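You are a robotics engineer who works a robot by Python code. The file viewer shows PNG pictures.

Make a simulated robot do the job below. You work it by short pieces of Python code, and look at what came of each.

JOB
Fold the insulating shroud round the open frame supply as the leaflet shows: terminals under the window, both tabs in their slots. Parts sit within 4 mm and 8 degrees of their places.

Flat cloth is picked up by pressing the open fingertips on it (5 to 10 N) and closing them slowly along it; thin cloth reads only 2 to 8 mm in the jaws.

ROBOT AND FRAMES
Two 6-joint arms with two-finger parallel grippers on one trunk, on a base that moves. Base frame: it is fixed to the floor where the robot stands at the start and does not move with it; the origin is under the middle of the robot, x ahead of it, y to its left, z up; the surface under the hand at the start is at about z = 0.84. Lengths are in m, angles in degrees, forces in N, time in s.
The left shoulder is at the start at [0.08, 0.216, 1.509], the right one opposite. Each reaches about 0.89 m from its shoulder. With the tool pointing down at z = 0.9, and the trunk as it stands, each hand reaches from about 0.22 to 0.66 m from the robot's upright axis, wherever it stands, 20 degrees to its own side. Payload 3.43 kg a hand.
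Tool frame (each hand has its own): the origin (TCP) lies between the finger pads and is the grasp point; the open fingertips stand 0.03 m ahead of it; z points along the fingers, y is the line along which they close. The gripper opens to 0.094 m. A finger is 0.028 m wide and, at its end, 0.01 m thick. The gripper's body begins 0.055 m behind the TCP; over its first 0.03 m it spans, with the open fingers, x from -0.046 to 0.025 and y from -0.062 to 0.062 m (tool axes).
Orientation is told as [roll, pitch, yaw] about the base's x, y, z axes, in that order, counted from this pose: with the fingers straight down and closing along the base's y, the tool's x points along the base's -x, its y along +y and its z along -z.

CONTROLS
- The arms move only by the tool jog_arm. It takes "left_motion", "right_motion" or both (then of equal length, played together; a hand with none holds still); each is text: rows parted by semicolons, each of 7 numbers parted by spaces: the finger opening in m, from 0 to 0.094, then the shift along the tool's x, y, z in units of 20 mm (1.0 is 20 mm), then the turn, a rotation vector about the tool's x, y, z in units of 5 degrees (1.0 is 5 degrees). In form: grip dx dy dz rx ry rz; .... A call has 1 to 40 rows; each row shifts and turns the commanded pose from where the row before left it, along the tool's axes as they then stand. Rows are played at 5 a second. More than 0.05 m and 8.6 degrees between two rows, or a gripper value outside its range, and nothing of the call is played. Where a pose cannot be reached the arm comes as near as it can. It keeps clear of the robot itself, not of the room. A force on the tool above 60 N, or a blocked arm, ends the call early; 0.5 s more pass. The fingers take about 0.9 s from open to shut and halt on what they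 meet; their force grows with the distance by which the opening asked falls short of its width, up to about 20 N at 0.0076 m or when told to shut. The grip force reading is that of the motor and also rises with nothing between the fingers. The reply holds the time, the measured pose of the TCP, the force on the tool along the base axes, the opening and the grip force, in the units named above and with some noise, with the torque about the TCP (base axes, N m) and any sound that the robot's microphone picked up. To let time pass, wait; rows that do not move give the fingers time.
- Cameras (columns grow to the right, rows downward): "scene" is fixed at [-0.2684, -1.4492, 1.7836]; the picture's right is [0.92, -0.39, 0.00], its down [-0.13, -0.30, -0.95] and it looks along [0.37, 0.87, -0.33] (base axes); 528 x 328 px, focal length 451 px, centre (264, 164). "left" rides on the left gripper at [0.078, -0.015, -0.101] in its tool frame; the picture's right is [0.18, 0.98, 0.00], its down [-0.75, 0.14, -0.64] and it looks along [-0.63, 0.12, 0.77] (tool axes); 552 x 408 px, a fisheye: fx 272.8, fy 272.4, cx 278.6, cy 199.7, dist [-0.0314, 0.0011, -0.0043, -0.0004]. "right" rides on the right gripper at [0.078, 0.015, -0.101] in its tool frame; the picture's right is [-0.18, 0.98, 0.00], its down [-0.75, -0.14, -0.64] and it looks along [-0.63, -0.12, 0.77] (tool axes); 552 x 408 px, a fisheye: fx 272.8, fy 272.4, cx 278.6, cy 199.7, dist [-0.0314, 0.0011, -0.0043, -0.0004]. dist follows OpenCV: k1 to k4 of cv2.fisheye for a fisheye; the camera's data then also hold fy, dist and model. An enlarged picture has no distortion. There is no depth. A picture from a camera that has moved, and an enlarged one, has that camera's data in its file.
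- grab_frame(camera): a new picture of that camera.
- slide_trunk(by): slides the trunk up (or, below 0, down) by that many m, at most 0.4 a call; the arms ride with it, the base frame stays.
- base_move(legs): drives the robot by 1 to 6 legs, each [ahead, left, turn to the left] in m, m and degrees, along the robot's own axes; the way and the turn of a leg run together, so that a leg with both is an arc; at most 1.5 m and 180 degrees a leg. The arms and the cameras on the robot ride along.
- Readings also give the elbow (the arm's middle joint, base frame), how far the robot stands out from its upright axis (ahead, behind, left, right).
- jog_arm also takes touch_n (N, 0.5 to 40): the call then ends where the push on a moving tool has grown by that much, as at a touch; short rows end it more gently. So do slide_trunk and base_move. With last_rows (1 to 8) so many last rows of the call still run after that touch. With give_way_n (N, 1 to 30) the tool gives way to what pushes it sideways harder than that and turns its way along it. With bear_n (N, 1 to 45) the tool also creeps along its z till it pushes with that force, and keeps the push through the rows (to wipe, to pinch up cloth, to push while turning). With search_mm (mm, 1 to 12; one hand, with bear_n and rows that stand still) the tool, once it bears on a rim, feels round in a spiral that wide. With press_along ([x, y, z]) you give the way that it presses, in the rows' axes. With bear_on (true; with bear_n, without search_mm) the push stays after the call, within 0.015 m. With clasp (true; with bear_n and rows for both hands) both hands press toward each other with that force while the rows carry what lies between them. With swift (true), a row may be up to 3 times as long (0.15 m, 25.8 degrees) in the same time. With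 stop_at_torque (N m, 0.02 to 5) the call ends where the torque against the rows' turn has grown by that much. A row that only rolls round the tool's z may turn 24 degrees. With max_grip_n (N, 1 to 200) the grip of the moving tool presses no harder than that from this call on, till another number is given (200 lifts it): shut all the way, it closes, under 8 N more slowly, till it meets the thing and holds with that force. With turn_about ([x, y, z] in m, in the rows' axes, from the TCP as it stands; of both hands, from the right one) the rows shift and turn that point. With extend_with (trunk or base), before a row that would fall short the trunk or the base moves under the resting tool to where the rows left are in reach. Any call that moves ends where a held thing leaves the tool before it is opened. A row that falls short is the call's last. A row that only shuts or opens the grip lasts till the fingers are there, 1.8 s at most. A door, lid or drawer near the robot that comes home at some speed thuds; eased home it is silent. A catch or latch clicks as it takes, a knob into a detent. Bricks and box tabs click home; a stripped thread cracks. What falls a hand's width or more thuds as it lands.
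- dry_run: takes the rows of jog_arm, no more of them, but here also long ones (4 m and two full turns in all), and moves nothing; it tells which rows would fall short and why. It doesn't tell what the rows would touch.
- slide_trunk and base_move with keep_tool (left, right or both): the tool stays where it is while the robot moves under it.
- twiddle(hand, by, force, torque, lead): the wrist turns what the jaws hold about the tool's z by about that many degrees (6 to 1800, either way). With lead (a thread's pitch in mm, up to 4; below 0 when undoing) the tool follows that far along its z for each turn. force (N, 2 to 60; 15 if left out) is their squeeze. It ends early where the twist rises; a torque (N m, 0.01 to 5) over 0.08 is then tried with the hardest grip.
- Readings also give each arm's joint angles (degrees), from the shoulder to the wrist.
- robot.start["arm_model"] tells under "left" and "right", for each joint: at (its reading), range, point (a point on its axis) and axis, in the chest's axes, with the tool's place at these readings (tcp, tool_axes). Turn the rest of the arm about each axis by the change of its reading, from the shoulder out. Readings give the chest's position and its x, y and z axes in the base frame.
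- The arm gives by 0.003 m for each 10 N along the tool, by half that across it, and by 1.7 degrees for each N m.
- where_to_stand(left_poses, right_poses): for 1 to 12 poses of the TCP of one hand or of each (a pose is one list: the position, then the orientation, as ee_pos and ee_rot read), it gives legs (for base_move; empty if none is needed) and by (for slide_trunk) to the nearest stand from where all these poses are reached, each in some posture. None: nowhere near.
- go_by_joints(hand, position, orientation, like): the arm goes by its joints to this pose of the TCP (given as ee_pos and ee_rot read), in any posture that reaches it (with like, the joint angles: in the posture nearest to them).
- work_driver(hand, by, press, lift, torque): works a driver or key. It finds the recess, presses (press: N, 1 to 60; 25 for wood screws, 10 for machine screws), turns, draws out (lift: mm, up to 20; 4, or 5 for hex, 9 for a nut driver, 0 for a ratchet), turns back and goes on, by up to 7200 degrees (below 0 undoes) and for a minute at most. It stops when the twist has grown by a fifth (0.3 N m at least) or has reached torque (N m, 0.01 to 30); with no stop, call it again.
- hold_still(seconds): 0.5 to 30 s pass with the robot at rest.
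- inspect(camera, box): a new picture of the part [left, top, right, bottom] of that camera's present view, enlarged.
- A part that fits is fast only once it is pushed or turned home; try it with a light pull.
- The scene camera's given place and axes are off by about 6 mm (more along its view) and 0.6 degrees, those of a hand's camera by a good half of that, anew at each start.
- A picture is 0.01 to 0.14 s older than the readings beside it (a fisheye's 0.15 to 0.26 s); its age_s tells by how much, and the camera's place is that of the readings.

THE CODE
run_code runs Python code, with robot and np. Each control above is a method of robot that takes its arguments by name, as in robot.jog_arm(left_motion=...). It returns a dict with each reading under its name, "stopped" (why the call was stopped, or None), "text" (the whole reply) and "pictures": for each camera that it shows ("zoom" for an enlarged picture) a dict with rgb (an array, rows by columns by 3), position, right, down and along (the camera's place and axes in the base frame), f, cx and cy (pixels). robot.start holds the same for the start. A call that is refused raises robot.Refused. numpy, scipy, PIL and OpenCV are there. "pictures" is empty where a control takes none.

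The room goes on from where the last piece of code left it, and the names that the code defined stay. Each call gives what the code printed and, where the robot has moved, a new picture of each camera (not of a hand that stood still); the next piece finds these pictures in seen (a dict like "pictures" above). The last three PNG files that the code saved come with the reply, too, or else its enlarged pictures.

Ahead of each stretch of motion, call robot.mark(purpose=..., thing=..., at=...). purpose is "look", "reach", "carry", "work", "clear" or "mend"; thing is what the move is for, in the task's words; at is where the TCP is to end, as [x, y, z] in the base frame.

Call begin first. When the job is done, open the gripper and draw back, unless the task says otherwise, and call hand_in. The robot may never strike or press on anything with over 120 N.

Request:
begin()

```text
The code runs in /workdir/runs/start0.
t: 0.0
left_ee_pos: [0.3894, 0.5061, 1.0511]
left_ee_rot: [0.0, 0.1, 0.0]
left_wrist_force: [0.4, -0.2, -0.4]
left_moment: [-0.02, 0.01, 0.03]
left_gripper_width: 0.0938
left_grip_force: 0.1
left_joint angles: [43.1, 13.0, 0.0, 100.4, 0.0, -113.4, -43.1]
left_elbow: [0.1662, 0.2974, 1.1636]
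right_ee_pos: [0.559, 0.0067, 1.0515]
right_ee_rot: [0.0, -0.1, 0.0]
right_wrist_force: [0.5, 0.5, 1.2]
right_moment: [0.01, -0.01, 0.01]
right_gripper_width: 0.094
right_grip_force: 0.1
right_joint angles: [-24.9, 29.7, 0.0, 74.8, 0.0, -104.5, 24.9]
right_elbow: [0.2715, -0.126, 1.2124]
trunk travel left (down, up): [-0.84, 0.0]
robot x, y, heading: [-0.0029, 0.0013, 0.2]
stands out: [0.61, 0.332, 0.567, 0.308]
chest position: [0.0008, 0.0009, 1.5091]
chest axes: [[1.0, 0.0, -0.0002], [0.0, 1.0, -0.0001], [0.0002, 0.0001, 1.0]]
at 0 s; pictures: scene, right, left
```

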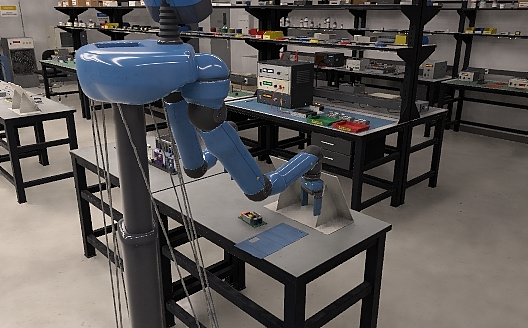

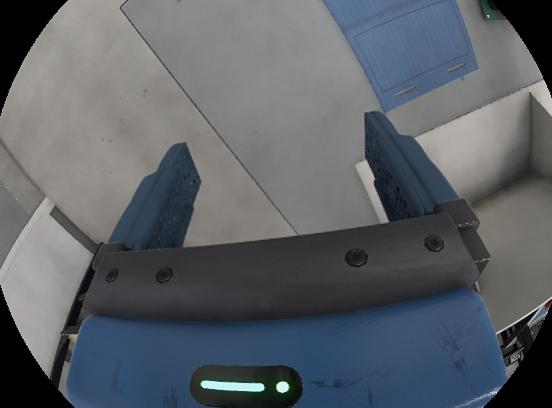

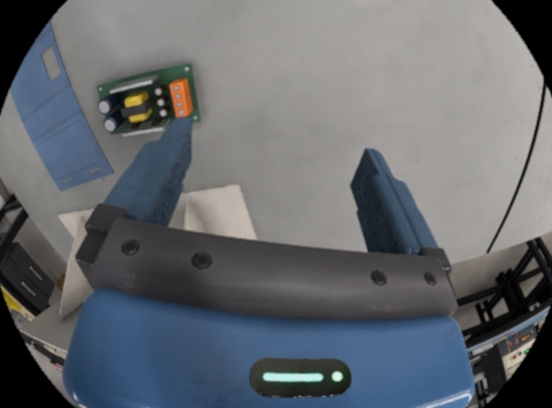

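```python
import numpy as np, cv2
from PIL import Image
print(robot.start.keys())
for k,v in robot.start['pictures'].items():
    print(k,{a:(b if a!='rgb' else b.shape) for a,b in v.items()})
print(robot.start['arm_model'])
r=robot.inspect(camera='scene',box=[220,140,380,270])
print(r['text'])
p=r['pictures']['zoom']; print({a:(b if a!='rgb' else b.shape) for a,b in p.items()})
Image.fromarray(p['rgb']).save('a.png')
r=robot.inspect(camera='scene',box=[228,200,316,265])
Image.fromarray(r['pictures']['zoom']['rgb']).save('b.png')
r=robot.inspect(camera='scene',box=[60,110,240,230])
Image.fromarray(r['pictures']['zoom']['rgb']).save('c.png')
```

```text
dict_keys(['stopped', 'text', 't', 'left_ee_pos', 'left_ee_rot', 'left_wrist_force', 'left_moment', 'left_gripper_width', 'left_grip_force', 'left_joint angles', 'left_elbow', 'right_ee_pos', 'right_ee_rot', 'right_wrist_force', 'right_moment', 'right_gripper_width', 'right_grip_force', 'right_joint angles', 'right_elbow', 'trunk travel left (down, up)', 'robot x, y, heading', 'stands out', 'chest position', 'chest axes', 'pictures', 'arm_model'])
scene {'position': array([-0.2684, -1.4492,  1.7836]), 'right': array([ 0.9207, -0.3902,  0.    ]), 'down': array([-0.1268, -0.2993, -0.9457]), 'along': array([ 0.369 ,  0.8707, -0.3251]), 'f': 450.6, 'cx': 264.0, 'cy': 164.0, 'age_s': 0.089, 'rgb': (328, 528, 3)}
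right {'position': array([0.4812, 0.0228, 1.1513]), 'right': array([1.852e-01, 9.827e-01, 8.000e-04]), 'down': array([ 0.7532, -0.1426,  0.6421]), 'along': array([ 0.6311, -0.1184, -0.7666]), 'f': 272.8, 'cx': 278.6, 'cy': 199.7, 'fy': 272.4, 'dist': array([-0.0314,  0.0011, -0.0043, -0.0004]), 'model': 'fisheye', 'age_s': 0.17, 'rgb': (408, 552, 3)}
left {'position': array([0.3122, 0.4886, 1.1527]), 'right': array([-1.847e-01,  9.828e-01,  8.000e-04]), 'down': array([0.7534, 0.1411, 0.6423]), 'along': array([ 0.6311,  0.1192, -0.7665]), 'f': 272.8, 'cx': 278.6, 'cy': 199.7, 'fy': 272.4, 'dist': array([-0.0314,  0.0011, -0.0043, -0.0004]), 'model': 'fisheye', 'age_s': 0.255, 'rgb': (408, 552, 3)}
{'left': {'at': [43.1, 13.02, 0.0, 100.39, 0.0, -113.4, -43.1], 'range': [[-107.0, 107.0], [-66.0, 124.0], [0.0, 0.0], [2.0, 147.0], [-164.0, 164.0], [-115.0, 115.0], [-172.0, 172.0]], 'point': [[0.0796, 0.2154, 0.1021], [0.0797, 0.2155, 0.0003], [0.0976, 0.2322, -0.1057], [0.1657, 0.2959, -0.3445], [0.2445, 0.3697, -0.3381], [0.3892, 0.5051, -0.2523], [0.3892, 0.5051, -0.3223]], 'axis': [[-0.0002, -0.0001, 1.0], [0.6833, -0.7301, 0.0001], [0.0, 0.0, 0.0], [0.6833, -0.7301, 0.0001], [-0.67, -0.6271, -0.3974], [0.6833, -0.7301, 0.0], [-0.0002, -0.0002, 1.0]], 'slides': [False, False, False, False, False, False, False], 'tcp': [0.3892, 0.5051, -0.4573], 'tool_axes': [[-1.0, 0.0, -0.0002], [0.0, 1.0, 0.0002], [0.0002, 0.0002, -1.0]]}, 'right': {'at': [-24.9, 29.71, 0.0, 74.81, 0.0, -104.52, 24.9], 'range': [[-107.0, 107.0], [-66.0, 124.0], [0.0, 0.0], [2.0, 147.0], [-164.0, 164.0], [-115.0, 115.0], [-172.0, 172.0]], 'point': [[0.0796, -0.2158, 0.1021], [0.0797, -0.2158, 0.0002], [0.1286, -0.1931, -0.0942], [0.2718, -0.1266, -0.2962], [0.3695, -0.0813, -0.3065], [0.5591, 0.0068, -0.2523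], [0.5591, 0.0068, -0.3223]], 'axis': [[0.0002, 0.0001, -1.0], [0.4211, -0.907, 0.0], [0.0, 0.0, 0.0], [0.4211, -0.907, 0.0], [0.878, 0.4076, 0.2509], [0.4211, -0.907, 0.0001], [0.0002, 0.0, -1.0]], 'slides': [False, False, False, False, False, False, False], 'tcp': [0.5591, 0.0068, -0.4573], 'tool_axes': [[-1.0, 0.0, -0.0002], [0.0, 1.0, 0.0], [0.0002, 0.0, -1.0]]}}
2.52 times; it has an f, cx and cy of its own
{'position': array([-0.2684, -1.4492,  1.7836]), 'right': array([ 0.9207, -0.3902,  0.    ]), 'down': array([-0.1268, -0.2993, -0.9457]), 'along': array([ 0.369 ,  0.8707, -0.3251]), 'f': 1136.9, 'cx': 173.2, 'cy': 60.6, 'age_s': 0.089, 'rgb': (328, 528, 3)}
at 0 s; pictures: a.png, b.png, c.png
```

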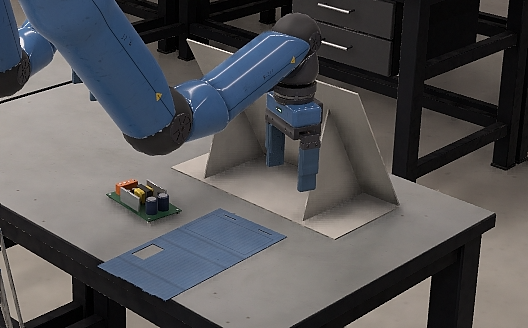

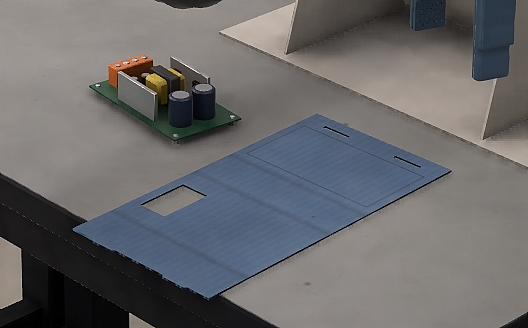

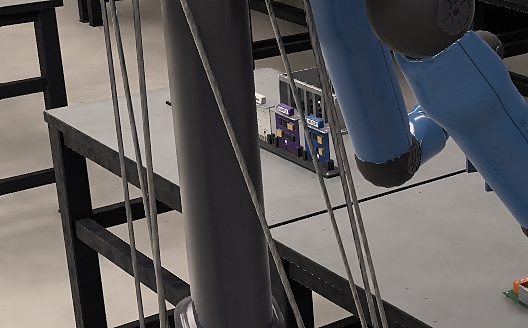

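```python
def save(p,name,scale=1):
    im=Image.fromarray(p['rgb'] if isinstance(p,dict) else p)
    if scale!=1: im=im.resize((int(im.width*scale),int(im.height*scale)),Image.LANCZOS)
    im.save(name)
def zoom(cam,box,name=None,scale=1.6):
    r=robot.inspect(camera=cam,box=box); p=r['pictures']['zoom']
    if name: save(p,name,scale)
    return p
z1=zoom('scene',[270,145,370,240],'a.png',2)
z2=zoom('right',[310,0,510,150],'b.png',2)
z3=zoom('left',[0,10,220,200],'c.png',2)
```

```text
at 0 s; pictures: a.png, b.png, c.png
```

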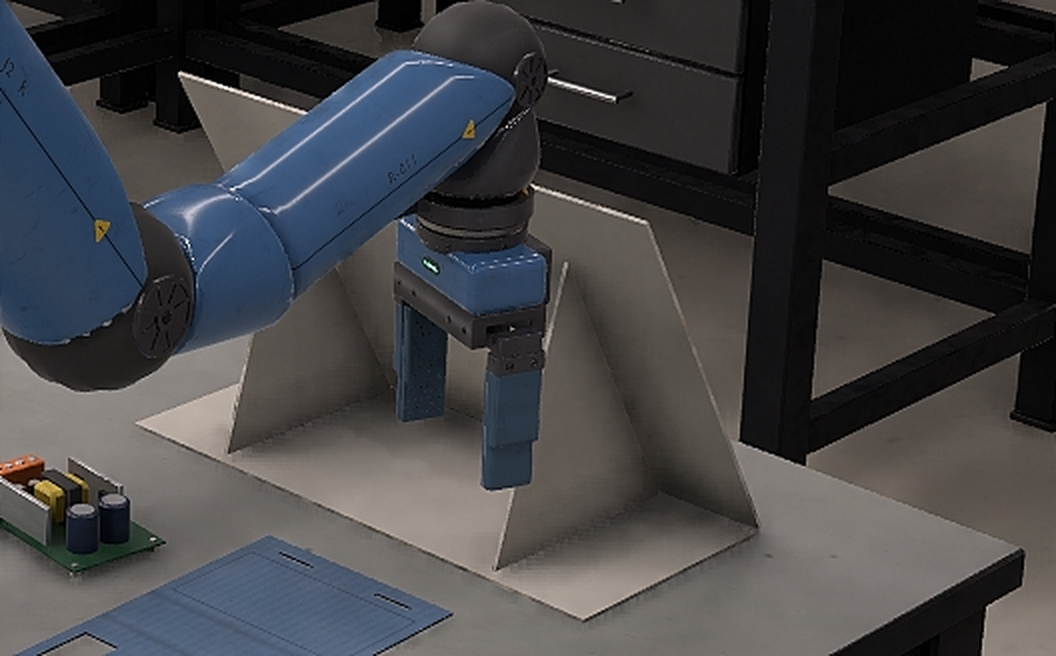

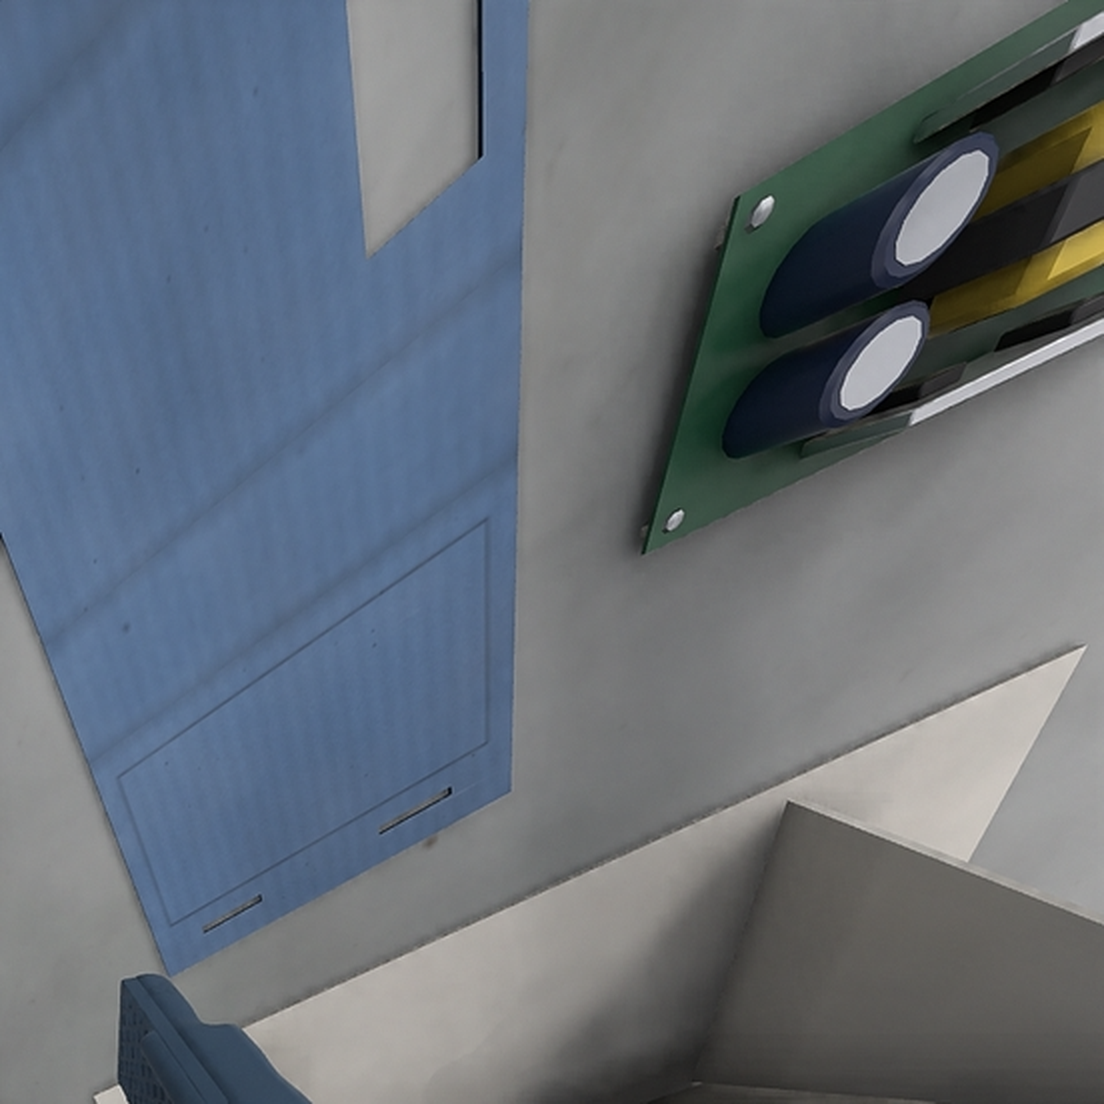

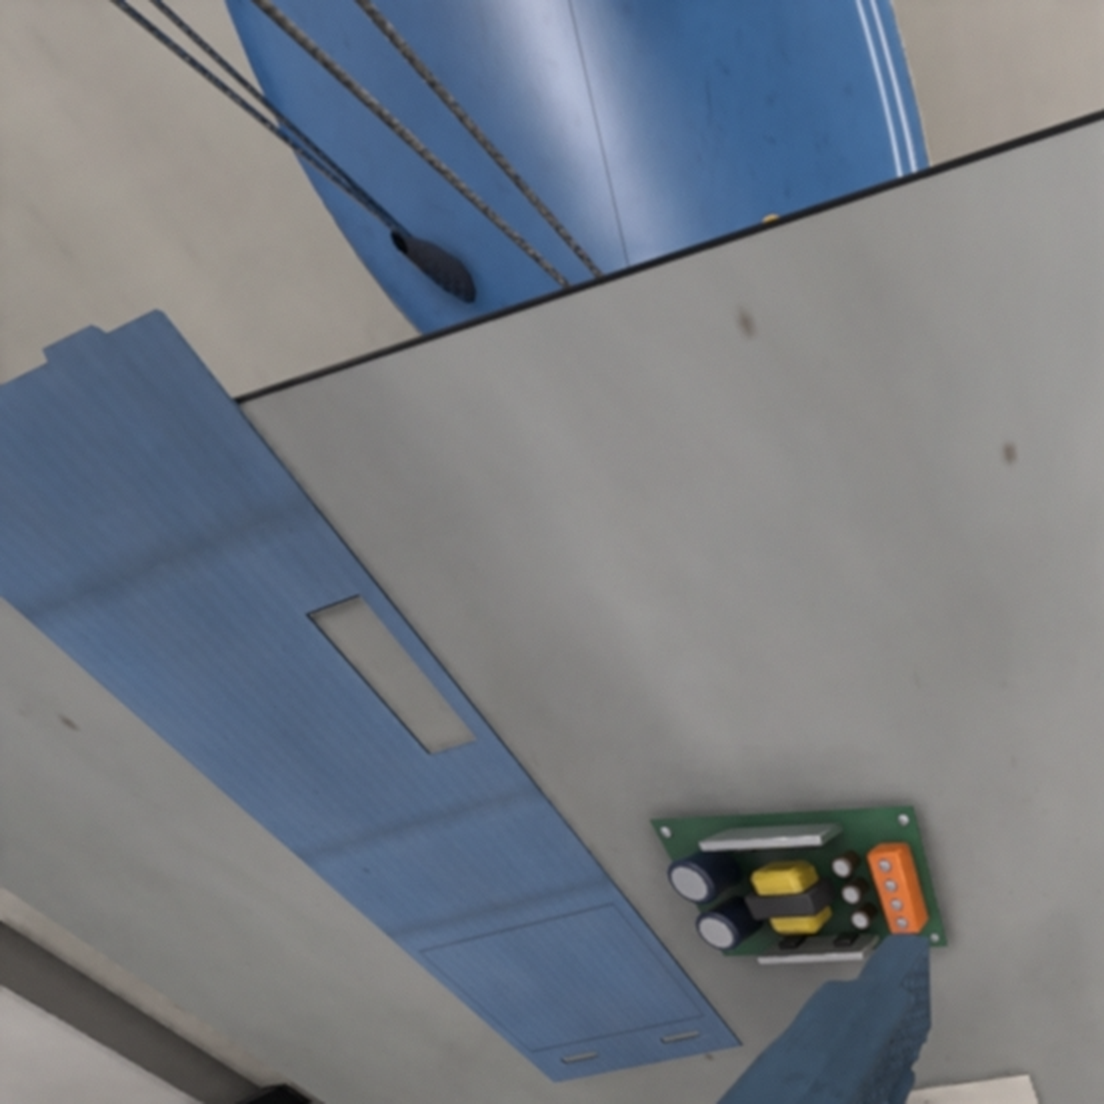

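```python
def ray(p,u,v):
    if p.get('model')=='fisheye':
        K=np.array([[p['f'],0,p['cx']],[0,p['fy'],p['cy']],[0,0,1]])
        x,y=cv2.fisheye.undistortPoints(np.array([[[u,v]]],float),K,np.array(p['dist']))[0,0]
    else:
        x=(u-p['cx'])/p['f']; y=(v-p['cy'])/p.get('fy',p['f'])
    d=x*np.array(p['right'])+y*np.array(p['down'])+np.array(p['along'])
    return np.array(p['position']),d/np.linalg.norm(d)
def onz(p,u,v,z=0.84):
    o,d=ray(p,u,v); return o+d*(z-o[2])/d[2]
def proj(p,P):
    P=np.atleast_2d(P)-p['position']
    c=np.stack([P@p['right'],P@p['down'],P@p['along']],1)
    if p.get('model')=='fisheye':
        r=np.hypot(c[:,0],c[:,1]); th=np.arctan2(r,c[:,2]); k=p['dist']
        td=th*(1+k[0]*th**2+k[1]*th**4+k[2]*th**6+k[3]*th**8)
        s=td/np.maximum(r,1e-9)
        return np.stack([p['cx']+p['f']*c[:,0]*s,p['cy']+p['fy']*c[:,1]*s],1)
    return np.stack([p['cx']+p['f']*c[:,0]/c[:,2],p['cy']+p.get('fy',p['f'])*c[:,1]/c[:,2]],1)
def tri(obs):
    A=np.zeros((3,3));b=np.zeros(3);rs=[]
    for p,u,v in obs:
        o,d=ray(p,u,v);M=np.eye(3)-np.outer(d,d);A+=M;b+=M@o;rs.append((M,o))
    X=np.linalg.solve(A,b)
    return X,[round(float(np.linalg.norm(M@(X-o))),4) for M,o in rs]
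np.set_printoptions(precision=4,suppress=True)
for z in (z1,z2,z3): print({a:(b if a!='rgb' else b.shape) for a,b in z.items()})
print('stand base',[onz(z1,u/2,v/2) for u,v in [(136,424),(584,619),(759,528)]])
print('far table corner',onz(z1,1024/2,550/2))
print('shroud far corners scene',[onz(z1,u/2,v/2) for u,v in [(270,536),(453,613)]])
print('right',[onz(z2,u/2,v/2) for u,v in [(511,791),(172,976)]])
print('left',[onz(z3,u/2,v/2) for u,v in [(742,1045),(556,1081),(160,310),(238,402),(1100,115)]])
print(tri([(z1,135,268),(z2,511/2,791/2),(z3,371,1045/2)]))
print(tri([(z1,453/2,613/2),(z2,86,488),(z3,278,540.5)]))
# top of the panel: assume y as base corner
o,d=ray(z1,648/2,221/2)
for y in (0.0,0.03,0.06,0.09): print(o+d*(y-o[1])/d[1])
```

```text
{'position': array([-0.2684, -1.4492,  1.7836]), 'right': array([ 0.9207, -0.3902,  0.    ]), 'down': array([-0.1268, -0.2993, -0.9457]), 'along': array([ 0.369 ,  0.8707, -0.3251]), 'f': 1555.7, 'cx': 70.7, 'cy': 65.6, 'age_s': 0.089, 'rgb': (328, 528, 3)}
{'position': array([0.4812, 0.0228, 1.1513]), 'right': array([0.1852, 0.9827, 0.0008]), 'down': array([ 0.7532, -0.1426,  0.6421]), 'along': array([ 0.6311, -0.1184, -0.7666]), 'f': 272.3, 'cx': -32.1, 'cy': 583.7, 'age_s': 0.17, 'rgb': (552, 552, 3)}
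{'position': array([0.3122, 0.4886, 1.1527]), 'right': array([-0.1847,  0.9828,  0.0008]), 'down': array([0.7534, 0.1411, 0.6423]), 'along': array([ 0.6311,  0.1192, -0.7665]), 'f': 257.2, 'cx': 551.3, 'cy': 551.3, 'age_s': 0.255, 'rgb': (552, 552, 3)}
stand base [array([0.5416, 0.4722, 0.84  ]), array([0.6886, 0.0823, 0.84  ]), array([0.8655, 0.1494, 0.84  ])]
far table corner [1.0104 0.052  0.84  ]
shroud far corners scene [array([0.554 , 0.2682, 0.84  ]), array([0.6152, 0.1222, 0.84  ])]
right [array([0.56  , 0.2848, 0.84  ]), array([0.6214, 0.1351, 0.84  ])]
left [array([0.5642, 0.2704, 0.84  ]), array([0.6255, 0.1221, 0.84  ]), array([0.2782, 0.1507, 0.84  ]), array([0.2961, 0.1602, 0.84  ]), array([0.1848, 0.4641, 0.84  ])]
(array([0.5583, 0.2757, 0.8429]), [0.0065, 0.0051, 0.0034])
(array([0.6196, 0.1298, 0.8417]), [0.0055, 0.0045, 0.0039])
[ 0.6667 -0.      1.1441]
[0.6861 0.03   1.1308]
[0.7054 0.06   1.1176]
[0.7248 0.09   1.1043]
at 0 s; pictures: none, as the robot has not moved
```

```python
from scipy.spatial.transform import Rotation as Rot, Slerp
from scipy.optimize import least_squares
R0=np.diag([-1.,1,-1])
def rpy2R(r): return Rot.from_euler('xyz',r,degrees=True).as_matrix()@R0
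def R2rpy(R): return Rot.from_matrix(R@R0.T).as_euler('xyz',degrees=True)
AM=robot.start['arm_model']
def fk(hand,q,allpts=False):
    m=AM[hand]; R=np.eye(3); t=np.zeros(3); pts=[]
    for i in range(7):
        a=np.array(m['axis'][i],float); p=np.array(m['point'][i],float)
        pts.append(R@p+t)
        if np.linalg.norm(a)<.5: continue
        Ri=Rot.from_rotvec(a/np.linalg.norm(a)*np.radians(q[i]-m['at'][i])).as_matrix()
        t=R@(p-Ri@p)+t; R=R@Ri
    P=R@np.array(m['tcp'])+t; RR=R@np.array(m['tool_axes']).T
    return (P,RR,pts) if allpts else (P,RR)
S=dict(robot.start)
def upd(r):
    global S
    for k,v in r.items(): S[k]=v
    return r
def pose(h): return np.array(S[h+'_ee_pos'],float),rpy2R(S[h+'_ee_rot'])
def rows_from(p0,Rr0,poses,grips):
    out=[];p,R=p0,Rr0
    for (pn,Rn),g in zip(poses,grips):
        d=R.T@(pn-p)/0.02; w=np.degrees(Rot.from_matrix(R.T@Rn).as_rotvec())/5
        out.append(' '.join(['%.4f'%g]+['%.4f'%x for x in list(d)+list(w)])); p,R=pn,Rn
    return '; '.join(out)
def bez(P,t):
    P=[np.array(x,float) for x in P]
    while len(P)>1: P=[(1-t)*a+t*b for a,b in zip(P[:-1],P[1:])]
    return P[0]
def ease(n,k=2):
    w=np.array([min(1,(i+1)/(k+1),(n-i)/(k+1)) for i in range(n)]); return np.cumsum(w)/w.sum()
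def path(p0,Ra,p1,Rb,via=(),step=0.03,ang=7.5,n=None):
    P=[p0]+list(via)+[p1]; w=Rot.from_matrix(Ra.T@Rb).as_rotvec()
    for m in range(n or 1,200):
        ts=ease(m) if m>3 else np.arange(1,m+1)/m
        ps=[bez(P,t) for t in ts]
        dt=np.diff(np.r_[0,ts]).max()
        if np.linalg.norm(np.diff([p0]+ps,axis=0),axis=1).max()<=step and np.degrees(np.linalg.norm(w))*dt<=ang: break
    return [(p,Ra@Rot.from_rotvec(w*t).as_matrix()) for p,t in zip(ps,ts)]
def campose(h,p,R):
    s=robot.start['pictures'][h]; p0=np.array(robot.start[h+'_ee_pos']); Rs=rpy2R(robot.start[h+'_ee_rot'])
    c=dict(s); T=R@Rs.T
    c['position']=p+T@(s['position']-p0)
    for k in ('right','down','along'): c[k]=T@s[k]
    return c
dv=np.array([-0.147,0.39,0])
panel=np.array([[0.73,0.098,1.10],[0.8655,0.149,0.84]]); panel=np.r_[panel,panel[::-1]+dv]
p0,Ra=pose('left')
for P,rp in [([0.72,0.36,1.27],[0,0,-150]),([0.73,0.38,1.27],[0,0,-150]),([0.71,0.40,1.25],[0,0,-145]),([0.70,0.38,1.22],[0,0,-145])]:
    Rb=rpy2R(rp); c=campose('left',np.array(P),Rb)
    ps=path(p0,Ra,np.array(P),Rb,via=[[0.45,0.48,1.25]])
    print(P,c['position'],proj(c,panel).round().tolist(),len(ps))
    print(robot.dry_run(left_motion=rows_from(p0,Ra,ps,[0.094]*len(ps)))['text'])
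```

```text
[0.72, 0.36, 1.27] [0.7783 0.4138 1.3715] [[419.0, 207.0], [403.0, 74.0], [206.0, -0.0], [124.0, 117.0]] 23
left hand would fall short: row 2, 3, 4, 5, 6, 7, 8, 9, 10, 11, 22, 23 (row 2: joint 5 at its end (1 is at the shoulder); short by 0.007 m and 2.0 degrees; another posture of the arm reaches the last pose; with extend_with the robot looks for a place from which the rows are in reach)
[0.73, 0.38, 1.27] [0.7883 0.4338 1.3715] [[420.0, 217.0], [405.0, 84.0], [211.0, 9.0], [133.0, 131.0]] 23
left hand would fall short: row 2, 3, 4, 5, 6, 7, 8, 9, 10, 11, 22, 23 (row 2: joint 5 at its end (1 is at the shoulder); short by 0.007 m and 2.0 degrees; another posture of the arm reaches the last pose; with extend_with the robot looks for a place from which the rows are in reach)
[0.71, 0.4, 1.25] [0.7633 0.4587 1.3515] [[426.0, 234.0], [416.0, 98.0], [228.0, 1.0], [141.0, 125.0]] 22
left hand would fall short: row 2, 3, 4, 5, 6, 7, 8, 9, 10, 12 (row 2: joint 5 at its end (1 is at the shoulder); short by 0.008 m and 2.0 degrees; another posture of the arm reaches the last pose; with extend_with the robot looks for a place from which the rows are in reach)
[0.7, 0.38, 1.22] [0.7533 0.4387 1.3215] [[434.0, 239.0], [421.0, 93.0], [221.0, -10.0], [119.0, 120.0]] 22
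left hand would fall short: row 2, 3, 4, 5, 6, 7, 8, 9, 10, 22 (row 2: joint 5 at its end (1 is at the shoulder); short by 0.008 m and 2.0 degrees; another posture of the arm reaches the last pose; with extend_with the robot looks for a place from which the rows are in reach)
at 0 s; pictures: scene
```

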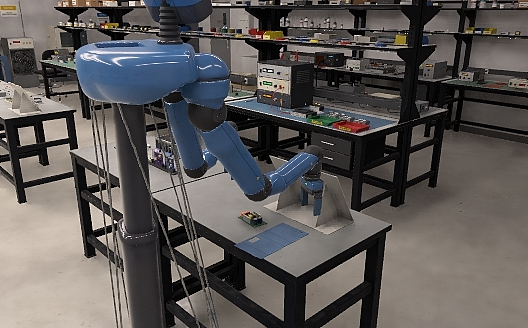

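```python
IDX=[0,1,3,4,5,6]
def chest(): return np.array(S['chest position'],float),np.array(S['chest axes'],float).T
def ik(hand,p,R,q0,ch=None,bounded=True):
    cp,cR=ch or chest()
    pl=cR.T@(p-cp); Rl=cR.T@R
    rng=np.array(AM[hand]['range'],float)[IDX]
    def f(x):
        q=np.zeros(7);q[IDX]=x;P,RR=fk(hand,q)
        return np.r_[(P-pl)*1000,np.degrees(Rot.from_matrix(RR@Rl.T).as_rotvec())*3]
    x0=np.array(q0,float)[IDX]
    if bounded:
        s=least_squares(f,np.clip(x0,rng[:,0]+.01,rng[:,1]-.01),bounds=(rng[:,0],rng[:,1]),max_nfev=60)
    else: s=least_squares(f,x0,max_nfev=60)
    q=np.zeros(7);q[IDX]=s.x
    return q,np.linalg.norm(s.fun)
def chk(hand,ps,q0=None,ch=None,show=1,bounded=True):
    q=np.array(q0 if q0 is not None else S[hand+'_joint angles'],float); out=[]
    for i,(p,R) in enumerate(ps):
        q,e=ik(hand,p,R,q,ch,bounded); out.append((q,e))
        if show and (i%show==0 or i==len(ps)-1): print(i,p.round(3),q[IDX].round(),round(e,1))
    return out
def rv(axis,deg): axis=np.array(axis,float); return Rot.from_rotvec(axis/np.linalg.norm(axis)*np.radians(deg)).as_matrix()
p0,Ra=pose('left')
P=np.array([0.765,0.39,1.26]); n=22; ts=ease(n)
ps=[(bez([p0,[0.50,0.50,1.22],P],t),rv([0.3,-0.95,0],14*min(1,t*3.5))@rv([0,0,1],-148*t)@Ra) for t in ts]
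c=campose('left',*ps[-1]); print(c['position'],proj(c,panel).round().tolist())
_=chk('left',ps,show=2)
print(robot.dry_run(left_motion=rows_from(p0,Ra,ps,[0.094]*len(ps)))['text'])
```

```text
[0.7958 0.4377 1.3756] [[393.0, 270.0], [372.0, 140.0], [184.0, 72.0], [109.0, 195.0]]
0 [0.393 0.506 1.057] [  43.   13.  101.    0. -114.  -45.] 0.0
2 [0.413 0.504 1.084] [  42.   15.  104.    2. -114.  -56.] 0.0
4 [0.44  0.5   1.114] [  40.   17.  107.    4. -114.  -68.] 0.0
6 [0.47  0.493 1.141] [  37.   19.  108.    5. -114.  -79.] 0.0
8 [0.503 0.485 1.166] [  34.   24.  105.    4. -115.  -91.] 1.3
10 [0.539 0.474 1.188] [  31.   29.  101.    3. -115. -103.] 3.8
12 [0.578 0.461 1.207] [  27.   34.   95.    2. -115. -115.] 2.4
14 [0.62  0.447 1.224] [  24.   40.   87.    2. -114. -126.] 0.0
16 [0.665 0.43  1.239] [  20.   47.   78.    1. -110. -138.] 0.0
18 [0.714 0.411 1.251] [  17.   54.   64.   -0. -105. -150.] 0.0
20 [0.756 0.394 1.259] [  14.   63.   48.   -1.  -97. -160.] 0.0
21 [0.765 0.39  1.26 ] [  14.   65.   44.   -1.  -95. -162.] 0.0
left hand would fall short: row 10 (row 10: joint 5 at its end (1 is at the shoulder); short by 0.011 m and 4.0 degrees; another posture of the arm reaches the last pose; with extend_with the robot looks for a place from which the rows are in reach)
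at 0 s; pictures: scene
```

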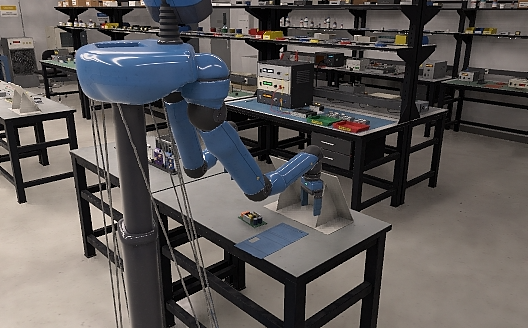

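```python
P=np.array([0.765,0.39,1.255])
def tl(t): return np.interp(t,[0,.3,.6,1],[0,20,20,13])
ps=[(bez([p0,[0.51,0.50,1.22],P],t),rv([0.3,-0.95,0],tl(t))@rv([0,0,1],-148*t)@Ra) for t in ts]
m=rows_from(p0,Ra,ps,[0.094]*len(ps))
d=robot.dry_run(left_motion=m)['text']; print(d)
if 'short' not in d:
    robot.mark(purpose='look',thing='leaflet',at=P.tolist())
    r=upd(robot.jog_arm(left_motion=m)); print(r['text'])
```

```text
every row is in reach
t: 4.9
left_ee_pos: [0.766, 0.3892, 1.2554]
left_ee_rot: [3.4, 12.6, -147.6]
left_wrist_force: [-0.3, 0.2, 0.1]
left_moment: [0.0, 0.02, 0.04]
left_gripper_width: 0.0938
left_grip_force: 0.1
left_joint angles: [14.0, 65.8, 0.0, 41.9, -0.8, -94.5, -162.1]
left_elbow: [0.4173, 0.2957, 1.3923]
right_ee_pos: [0.5592, 0.0068, 1.0511]
right_ee_rot: [0.0, -0.1, 0.0]
right_wrist_force: [0.9, -0.5, 0.0]
right_moment: [-0.01, 0.05, 0.0]
right_gripper_width: 0.094
right_grip_force: 0.0
right_joint angles: [-24.9, 29.8, 0.0, 74.7, 0.0, -104.4, 24.9]
right_elbow: [0.2715, -0.126, 1.2124]
left joints allow a turn about the tool's z of: [10.0, -330.0]
trunk travel left (down, up): [-0.84, 0.0]
robot x, y, heading: [-0.0029, 0.0013, 0.2]
stands out: [0.821, 0.332, 0.459, 0.308]
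chest position: [0.0009, 0.0008, 1.5091]
chest axes: [[1.0, 0.0, -0.0002], [0.0, 1.0, -0.0001], [0.0002, 0.0001, 1.0]]
at 5 s; pictures: scene, left
```

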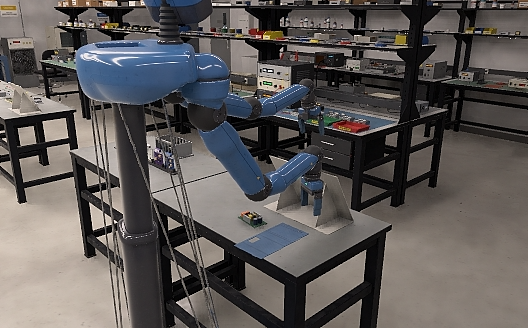

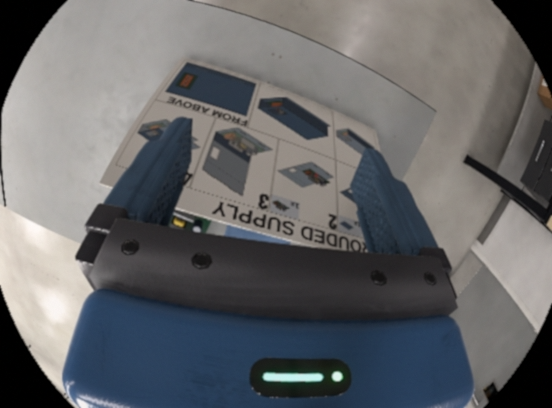

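```python
L1=seen['left']
def rectify(p,O,ex,ey,w,h,res):
    xs=np.arange(0,w,res);ys=np.arange(0,h,res)
    G=O[None,None]+xs[None,:,None]*ex+ys[:,None,None]*ey
    uv=proj(p,G.reshape(-1,3)).reshape(len(ys),len(xs),2).astype(np.float32)
    im=cv2.remap(p['rgb'],uv[...,0],uv[...,1],cv2.INTER_CUBIC)
    H,W=p['rgb'].shape[:2]
    mk=(uv[...,0]>1)&(uv[...,0]<W-2)&(uv[...,1]>1)&(uv[...,1]<H-2)
    return im,mk
def tiles(cam,box,size=80):
    out=[]
    nx=max(1,int(np.ceil((box[2]-box[0])/size))); ny=max(1,int(np.ceil((box[3]-box[1])/size)))
    xs=np.linspace(box[0],box[2],nx+1).round().astype(int); ys=np.linspace(box[1],box[3],ny+1).round().astype(int)
    for i in range(nx):
        for j in range(ny): out.append(zoom(cam,[int(xs[i]),int(ys[j]),int(xs[i+1]),int(ys[j+1])]))
    return out
def mosaic(pics,O,ex,ey,w,h,res):
    out=None
    for p in sorted(pics,key=lambda p:p['f']):
        im,mk=rectify(p,O,ex,ey,w,h,res)
        if out is None: out=im*mk[...,None]
        else: out[mk]=im[mk]
    return out.astype(np.uint8)
TL1=tiles('left',[100,55,400,260],75)
ex=dv/np.linalg.norm(dv); ey=panel[1]-panel[0]; ey/=np.linalg.norm(ey)
leaf=mosaic([L1]+TL1,panel[0]-0.02*ex-0.02*ey,ex,ey,0.47,0.36,0.0003)
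save(leaf,'a.png')
```

```text
at 5 s; pictures: a.png
```

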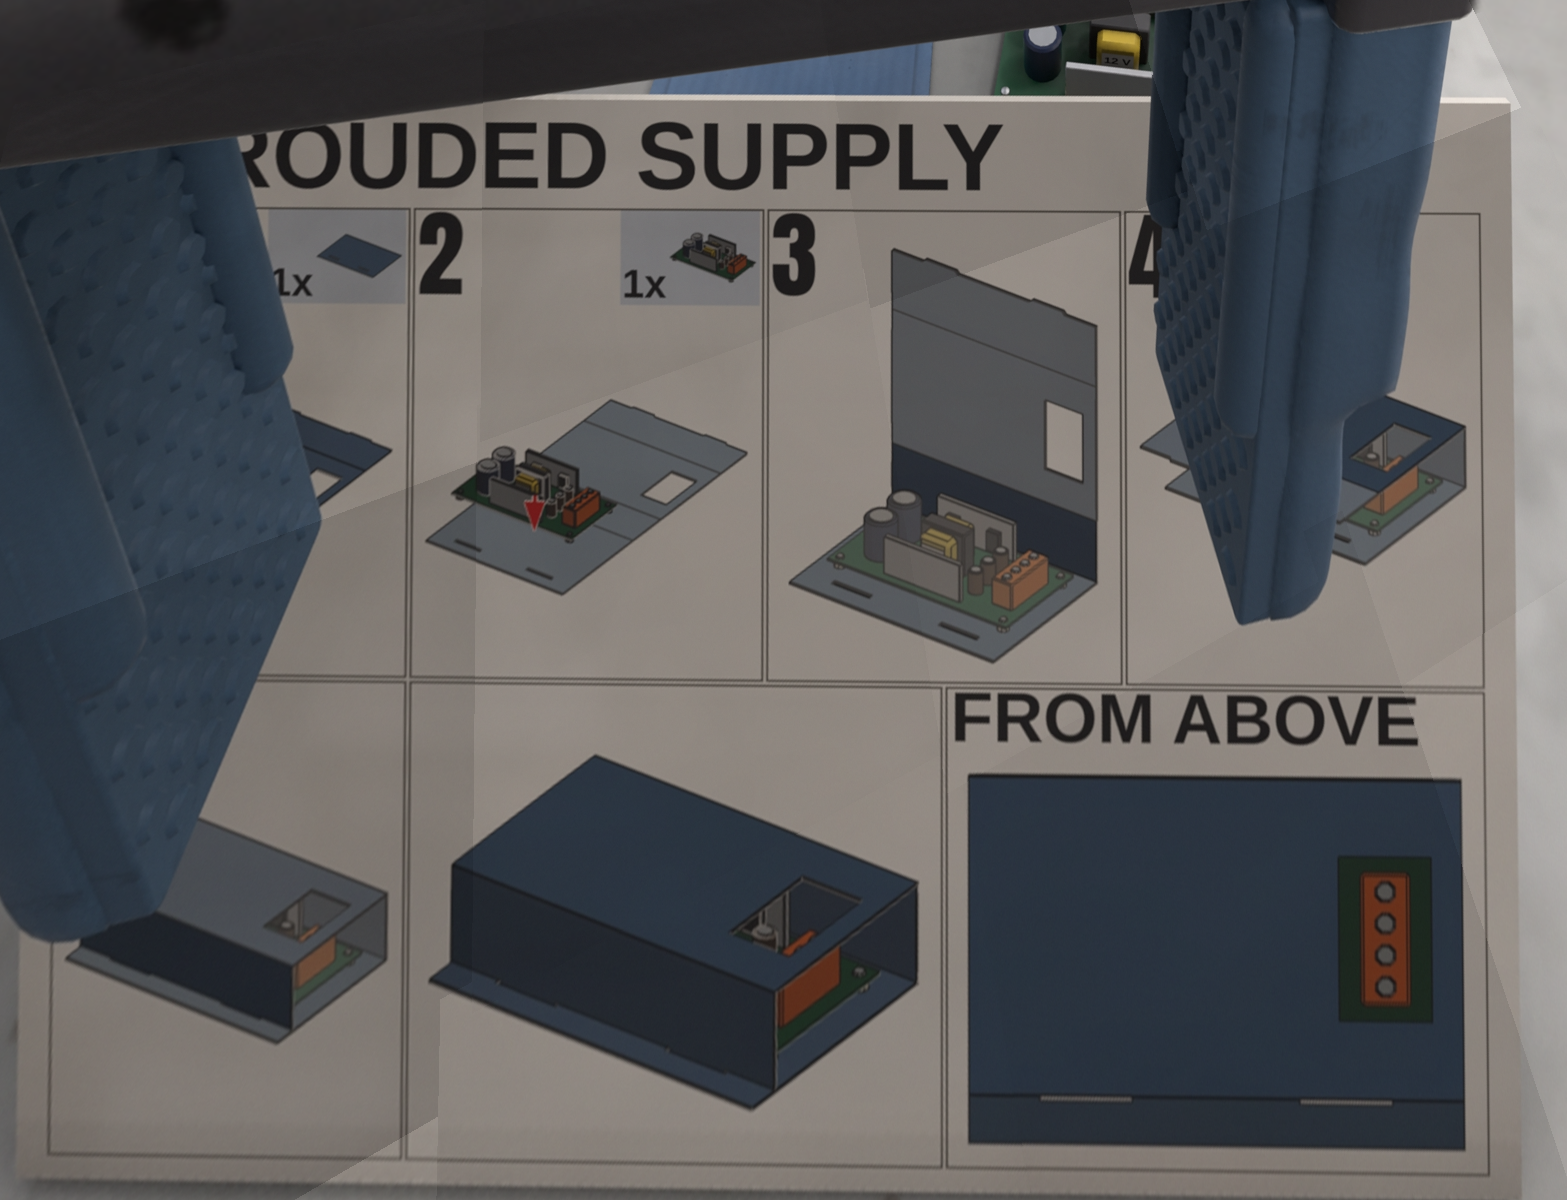

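```python
TH=22.7
U=np.array([np.cos(np.radians(TH)),np.sin(np.radians(TH)),0]); V=np.array([-U[1],U[0],0]); Z=np.array([0,0,1.])
def W(u,v,z): return u*U+v*V+z*Z
def T(P): return np.array([P@U,P@V,P[2]])
from PIL import ImageDraw
def topview(pics,u0,u1,v0,v1,z,res=0.0003,name='a.png',grid=0.02):
    im=mosaic(pics,W(u1,v1,z),-V,-U,v1-v0,u1-u0,res)
    I=Image.fromarray(im); D=ImageDraw.Draw(I)
    for u in np.arange(np.ceil(u0/grid)*grid,u1,grid):
        y=(u1-u)/res; D.text((2,y-10),'%.2f'%u,fill=(255,0,0))
        for v in np.arange(np.ceil(v0/grid)*grid,v1,grid):
            x=(v1-v)/res; D.line([x-3,y,x+3,y],fill=(255,0,0)); D.line([x,y-3,x,y+3],fill=(255,0,0))
    for v in np.arange(np.ceil(v0/grid)*grid,v1,grid): D.text(((v1-v)/res+2,2),'%.2f'%v,fill=(255,0,0))
    I.save(name); return im
TR0=tiles('right',[310,0,510,130],50)
for p in TR0: print(p['f'],p['cx'],p['cy'])
_=topview(TR0+[z2],0.30,0.70,-0.15,0.25,0.842,0.0004,'a.png')
_=topview([z3],0.30,0.70,-0.15,0.25,0.842,0.0004,'b.png')
zs=zoom('scene',[228,200,316,265])
_=topview([zs],0.30,0.70,-0.15,0.25,0.842,0.0004,'c.png')
```

```text
1784.9 -194.7 1732.0
2059.2 -216.9 1437.6
2059.2 -186.7 1019.0
1482.6 -502.2 1566.8
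1933.9 -639.5 1430.2
2059.2 -635.5 1058.3
1107.5 -682.5 1363.6
1407.5 -800.9 1204.4
1664.6 -902.5 967.9
420.3 -349.4 901.0
868.1 -758.6 956.0
1099.8 -908.7 806.8
at 5 s; pictures: a.png, b.png, c.png
```

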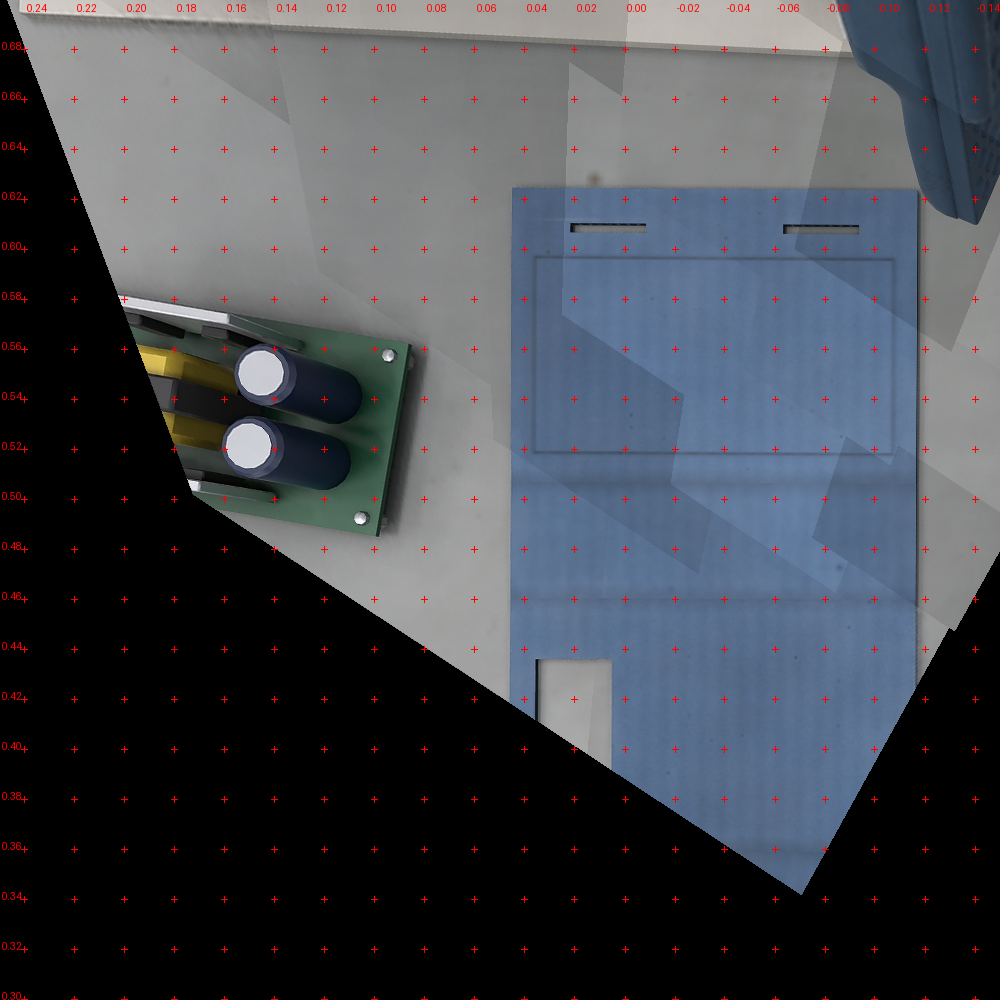

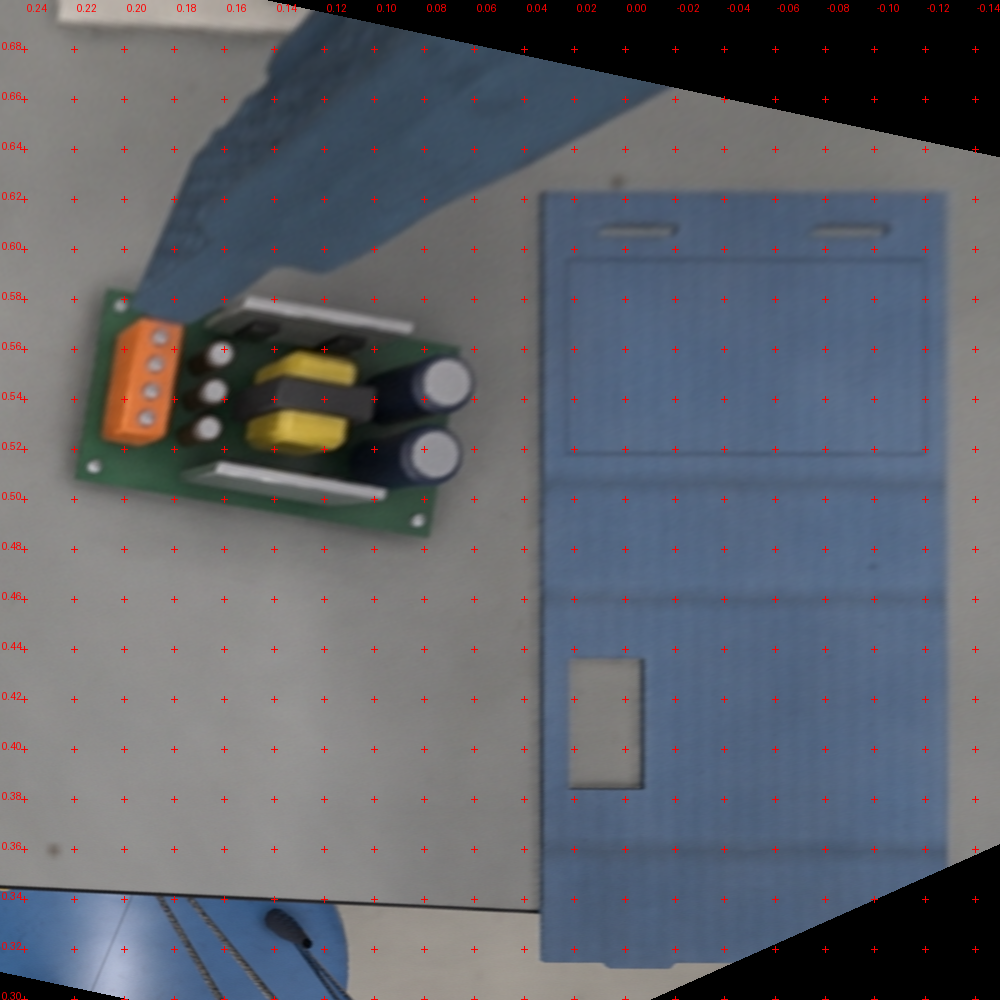

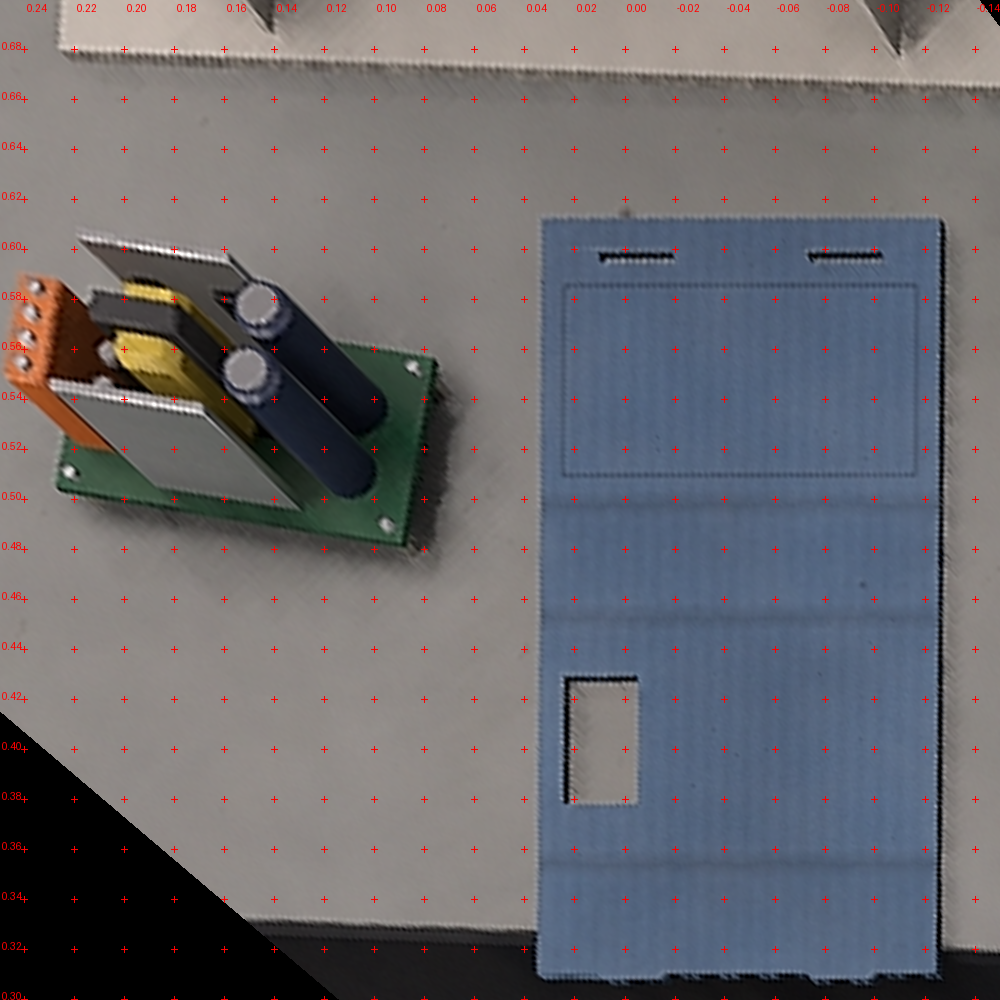

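```python
CMD={'left':ps[-1],'right':(np.array([0.5591,0.0068,1.0515]),rpy2R([0,0,0]))}
def play(hand,ps,grip,check=True,**kw):
    gs=list(grip) if np.ndim(grip) else [grip]*len(ps)
    m=rows_from(*CMD[hand],ps,gs)
    if check:
        d=robot.dry_run(**{hand+'_motion':m})['text']
        if 'every row is in reach' not in d: print('NOT PLAYED:',d); return None
    r=upd(robot.jog_arm(**{hand+'_motion':m},**kw))
    p,R=pose(hand)
    print('t',r['t'],hand,'uvz',T(p),'err mm',((p-ps[-1][0])*1000).round(1),'deg',np.degrees(Rot.from_matrix(R@ps[-1][1].T).as_rotvec()).round(1),
          'F',T(np.array(r[hand+'_wrist_force'])).round(1),'M',T(np.array(r[hand+'_moment'])).round(2),'w',r[hand+'_gripper_width'],r[hand+'_grip_force'],'stopped',r['stopped'],'chest',r['chest position'])
    for l in r['text'].split('\n'):
        if not l.startswith(('t:','left','right','trunk','robot x','stands','chest')): print('  >',l)
    CMD[hand]=ps[-1] if not r['stopped'] else (p,R)
    return r
p0,Ra=CMD['left']; P=W(0.535,0.145,0.965); n=24; ts=ease(n)
def tl(t): return np.interp(t,[0,.25,.5,.8,1],[13,17,19,10,0])
back=[(bez([p0,W(0.62,0.10,1.27),W(0.535,0.145,1.17),P],t),rv([0.3,-0.95,0],tl(t))@rpy2R([0,0,-148+71.7*max(0,(t-.15)/.85)])) for t in ts]
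_=chk('left',back,show=2)
for k in (3,4,5):
    c=campose('left',*back[k]); print(k,T(c['position']),proj(c,panel).round().tolist())
print([T(p).round(3).tolist() for p,R in back])
```

```text
0 [0.755 0.387 1.256] [  14.   63.   48.   -1.  -98. -162.] 0.0
2 [0.705 0.376 1.256] [  14.   52.   71.   -1. -109. -162.] 0.0
4 [0.652 0.364 1.252] [  14.   42.   89.   -1. -115. -160.] 2.1
6 [0.605 0.356 1.242] [  15.   33.  103.   -1. -115. -153.] 14.0
8 [0.564 0.349 1.226] [  15.   25.  113.   -1. -115. -146.] 17.7
10 [0.53  0.345 1.205] [  16.   18.  119.   -1. -115. -138.] 14.4
12 [0.501 0.342 1.179] [  17.   13.  122.   -0. -115. -131.] 10.0
14 [0.478 0.34  1.147] [  17.    9.  122.   -0. -115. -124.] 5.4
16 [0.46  0.34  1.109] [  18.    6.  120.    0. -114. -117.] 0.0
18 [0.447 0.34  1.066] [  19.    3.  115.    0. -109. -110.] 0.0
20 [0.44  0.34  1.018] [  19.    3.  107.    0. -105. -103.] 0.0
22 [0.438 0.34  0.974] [  19.    3.   99.    0. -101.  -97.] 0.0
23 [0.438 0.34  0.965] [  19.    3.   97.    0. -100.  -95.] 0.0
3 [0.8125 0.1119 1.3711] [[429.0, 229.0], [391.0, 110.0], [203.0, 34.0], [124.0, 131.0]]
4 [0.7837 0.1204 1.3683] [[433.0, 222.0], [393.0, 107.0], [210.0, 22.0], [129.0, 105.0]]
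5 [0.7558 0.1304 1.3636] [[435.0, 220.0], [395.0, 108.0], [219.0, 10.0], [137.0, 76.0]]
[[0.846, 0.066, 1.256], [0.825, 0.069, 1.256], [0.796, 0.074, 1.256], [0.768, 0.079, 1.255], [0.742, 0.085, 1.252], [0.718, 0.09, 1.248], [0.695, 0.095, 1.242], [0.675, 0.1, 1.235], [0.655, 0.104, 1.226], [0.638, 0.109, 1.216], [0.622, 0.114, 1.205], [0.607, 0.118, 1.192], [0.594, 0.122, 1.179], [0.582, 0.126, 1.163], [0.572, 0.13, 1.147], [0.563, 0.133, 1.128], [0.555, 0.136, 1.109], [0.549, 0.139, 1.088], [0.544, 0.141, 1.066], [0.54, 0.143, 1.043], [0.537, 0.144, 1.018], [0.536, 0.145, 0.992], [0.535, 0.145, 0.974], [0.535, 0.145, 0.965]]
at 5 s; pictures: none, as the robot has not moved
```

```python
def tl(t): return np.interp(t,[0,.2,.33,.5,.8,1],[13,22,27,26,11,0])
back=[(bez([p0,W(0.62,0.10,1.27),W(0.535,0.145,1.17),P],t),rv([0.3,-0.95,0],tl(t))@rpy2R([0,0,-148+71.7*max(0,(t-.15)/.85)])) for t in ts]
d=robot.dry_run(left_motion=rows_from(p0,Ra,back,[0.094]*len(back)))['text']; print(d)
if 'every row' in d:
    robot.mark(purpose='reach',thing='open frame supply',at=W(0.535,0.145,0.888).tolist())
    play('left',back[:5],0.094)
    L2=robot.grab_frame(camera='left')['pictures']['left']
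    TL2=tiles('left',[120,30,450,255],75)
    leaf=mosaic([L2]+TL2,panel[0]-0.02*ex-0.02*ey,ex,ey,0.47,0.37,0.0003)
    save(leaf,'a.png')
```

```text
every row is in reach
t 6.5 left uvz [0.7414 0.0833 1.2532] err mm [-0.1 -1.3  1.4] deg [ 0.1 -0.2  0.1] F [ 1.   0.2 -0.5] M [-0.03 -0.02  0.  ] w 0.0938 0.0 stopped None chest [0.0012, 0.0008, 1.5091]
at 7 s; pictures: scene, left, a.png
```

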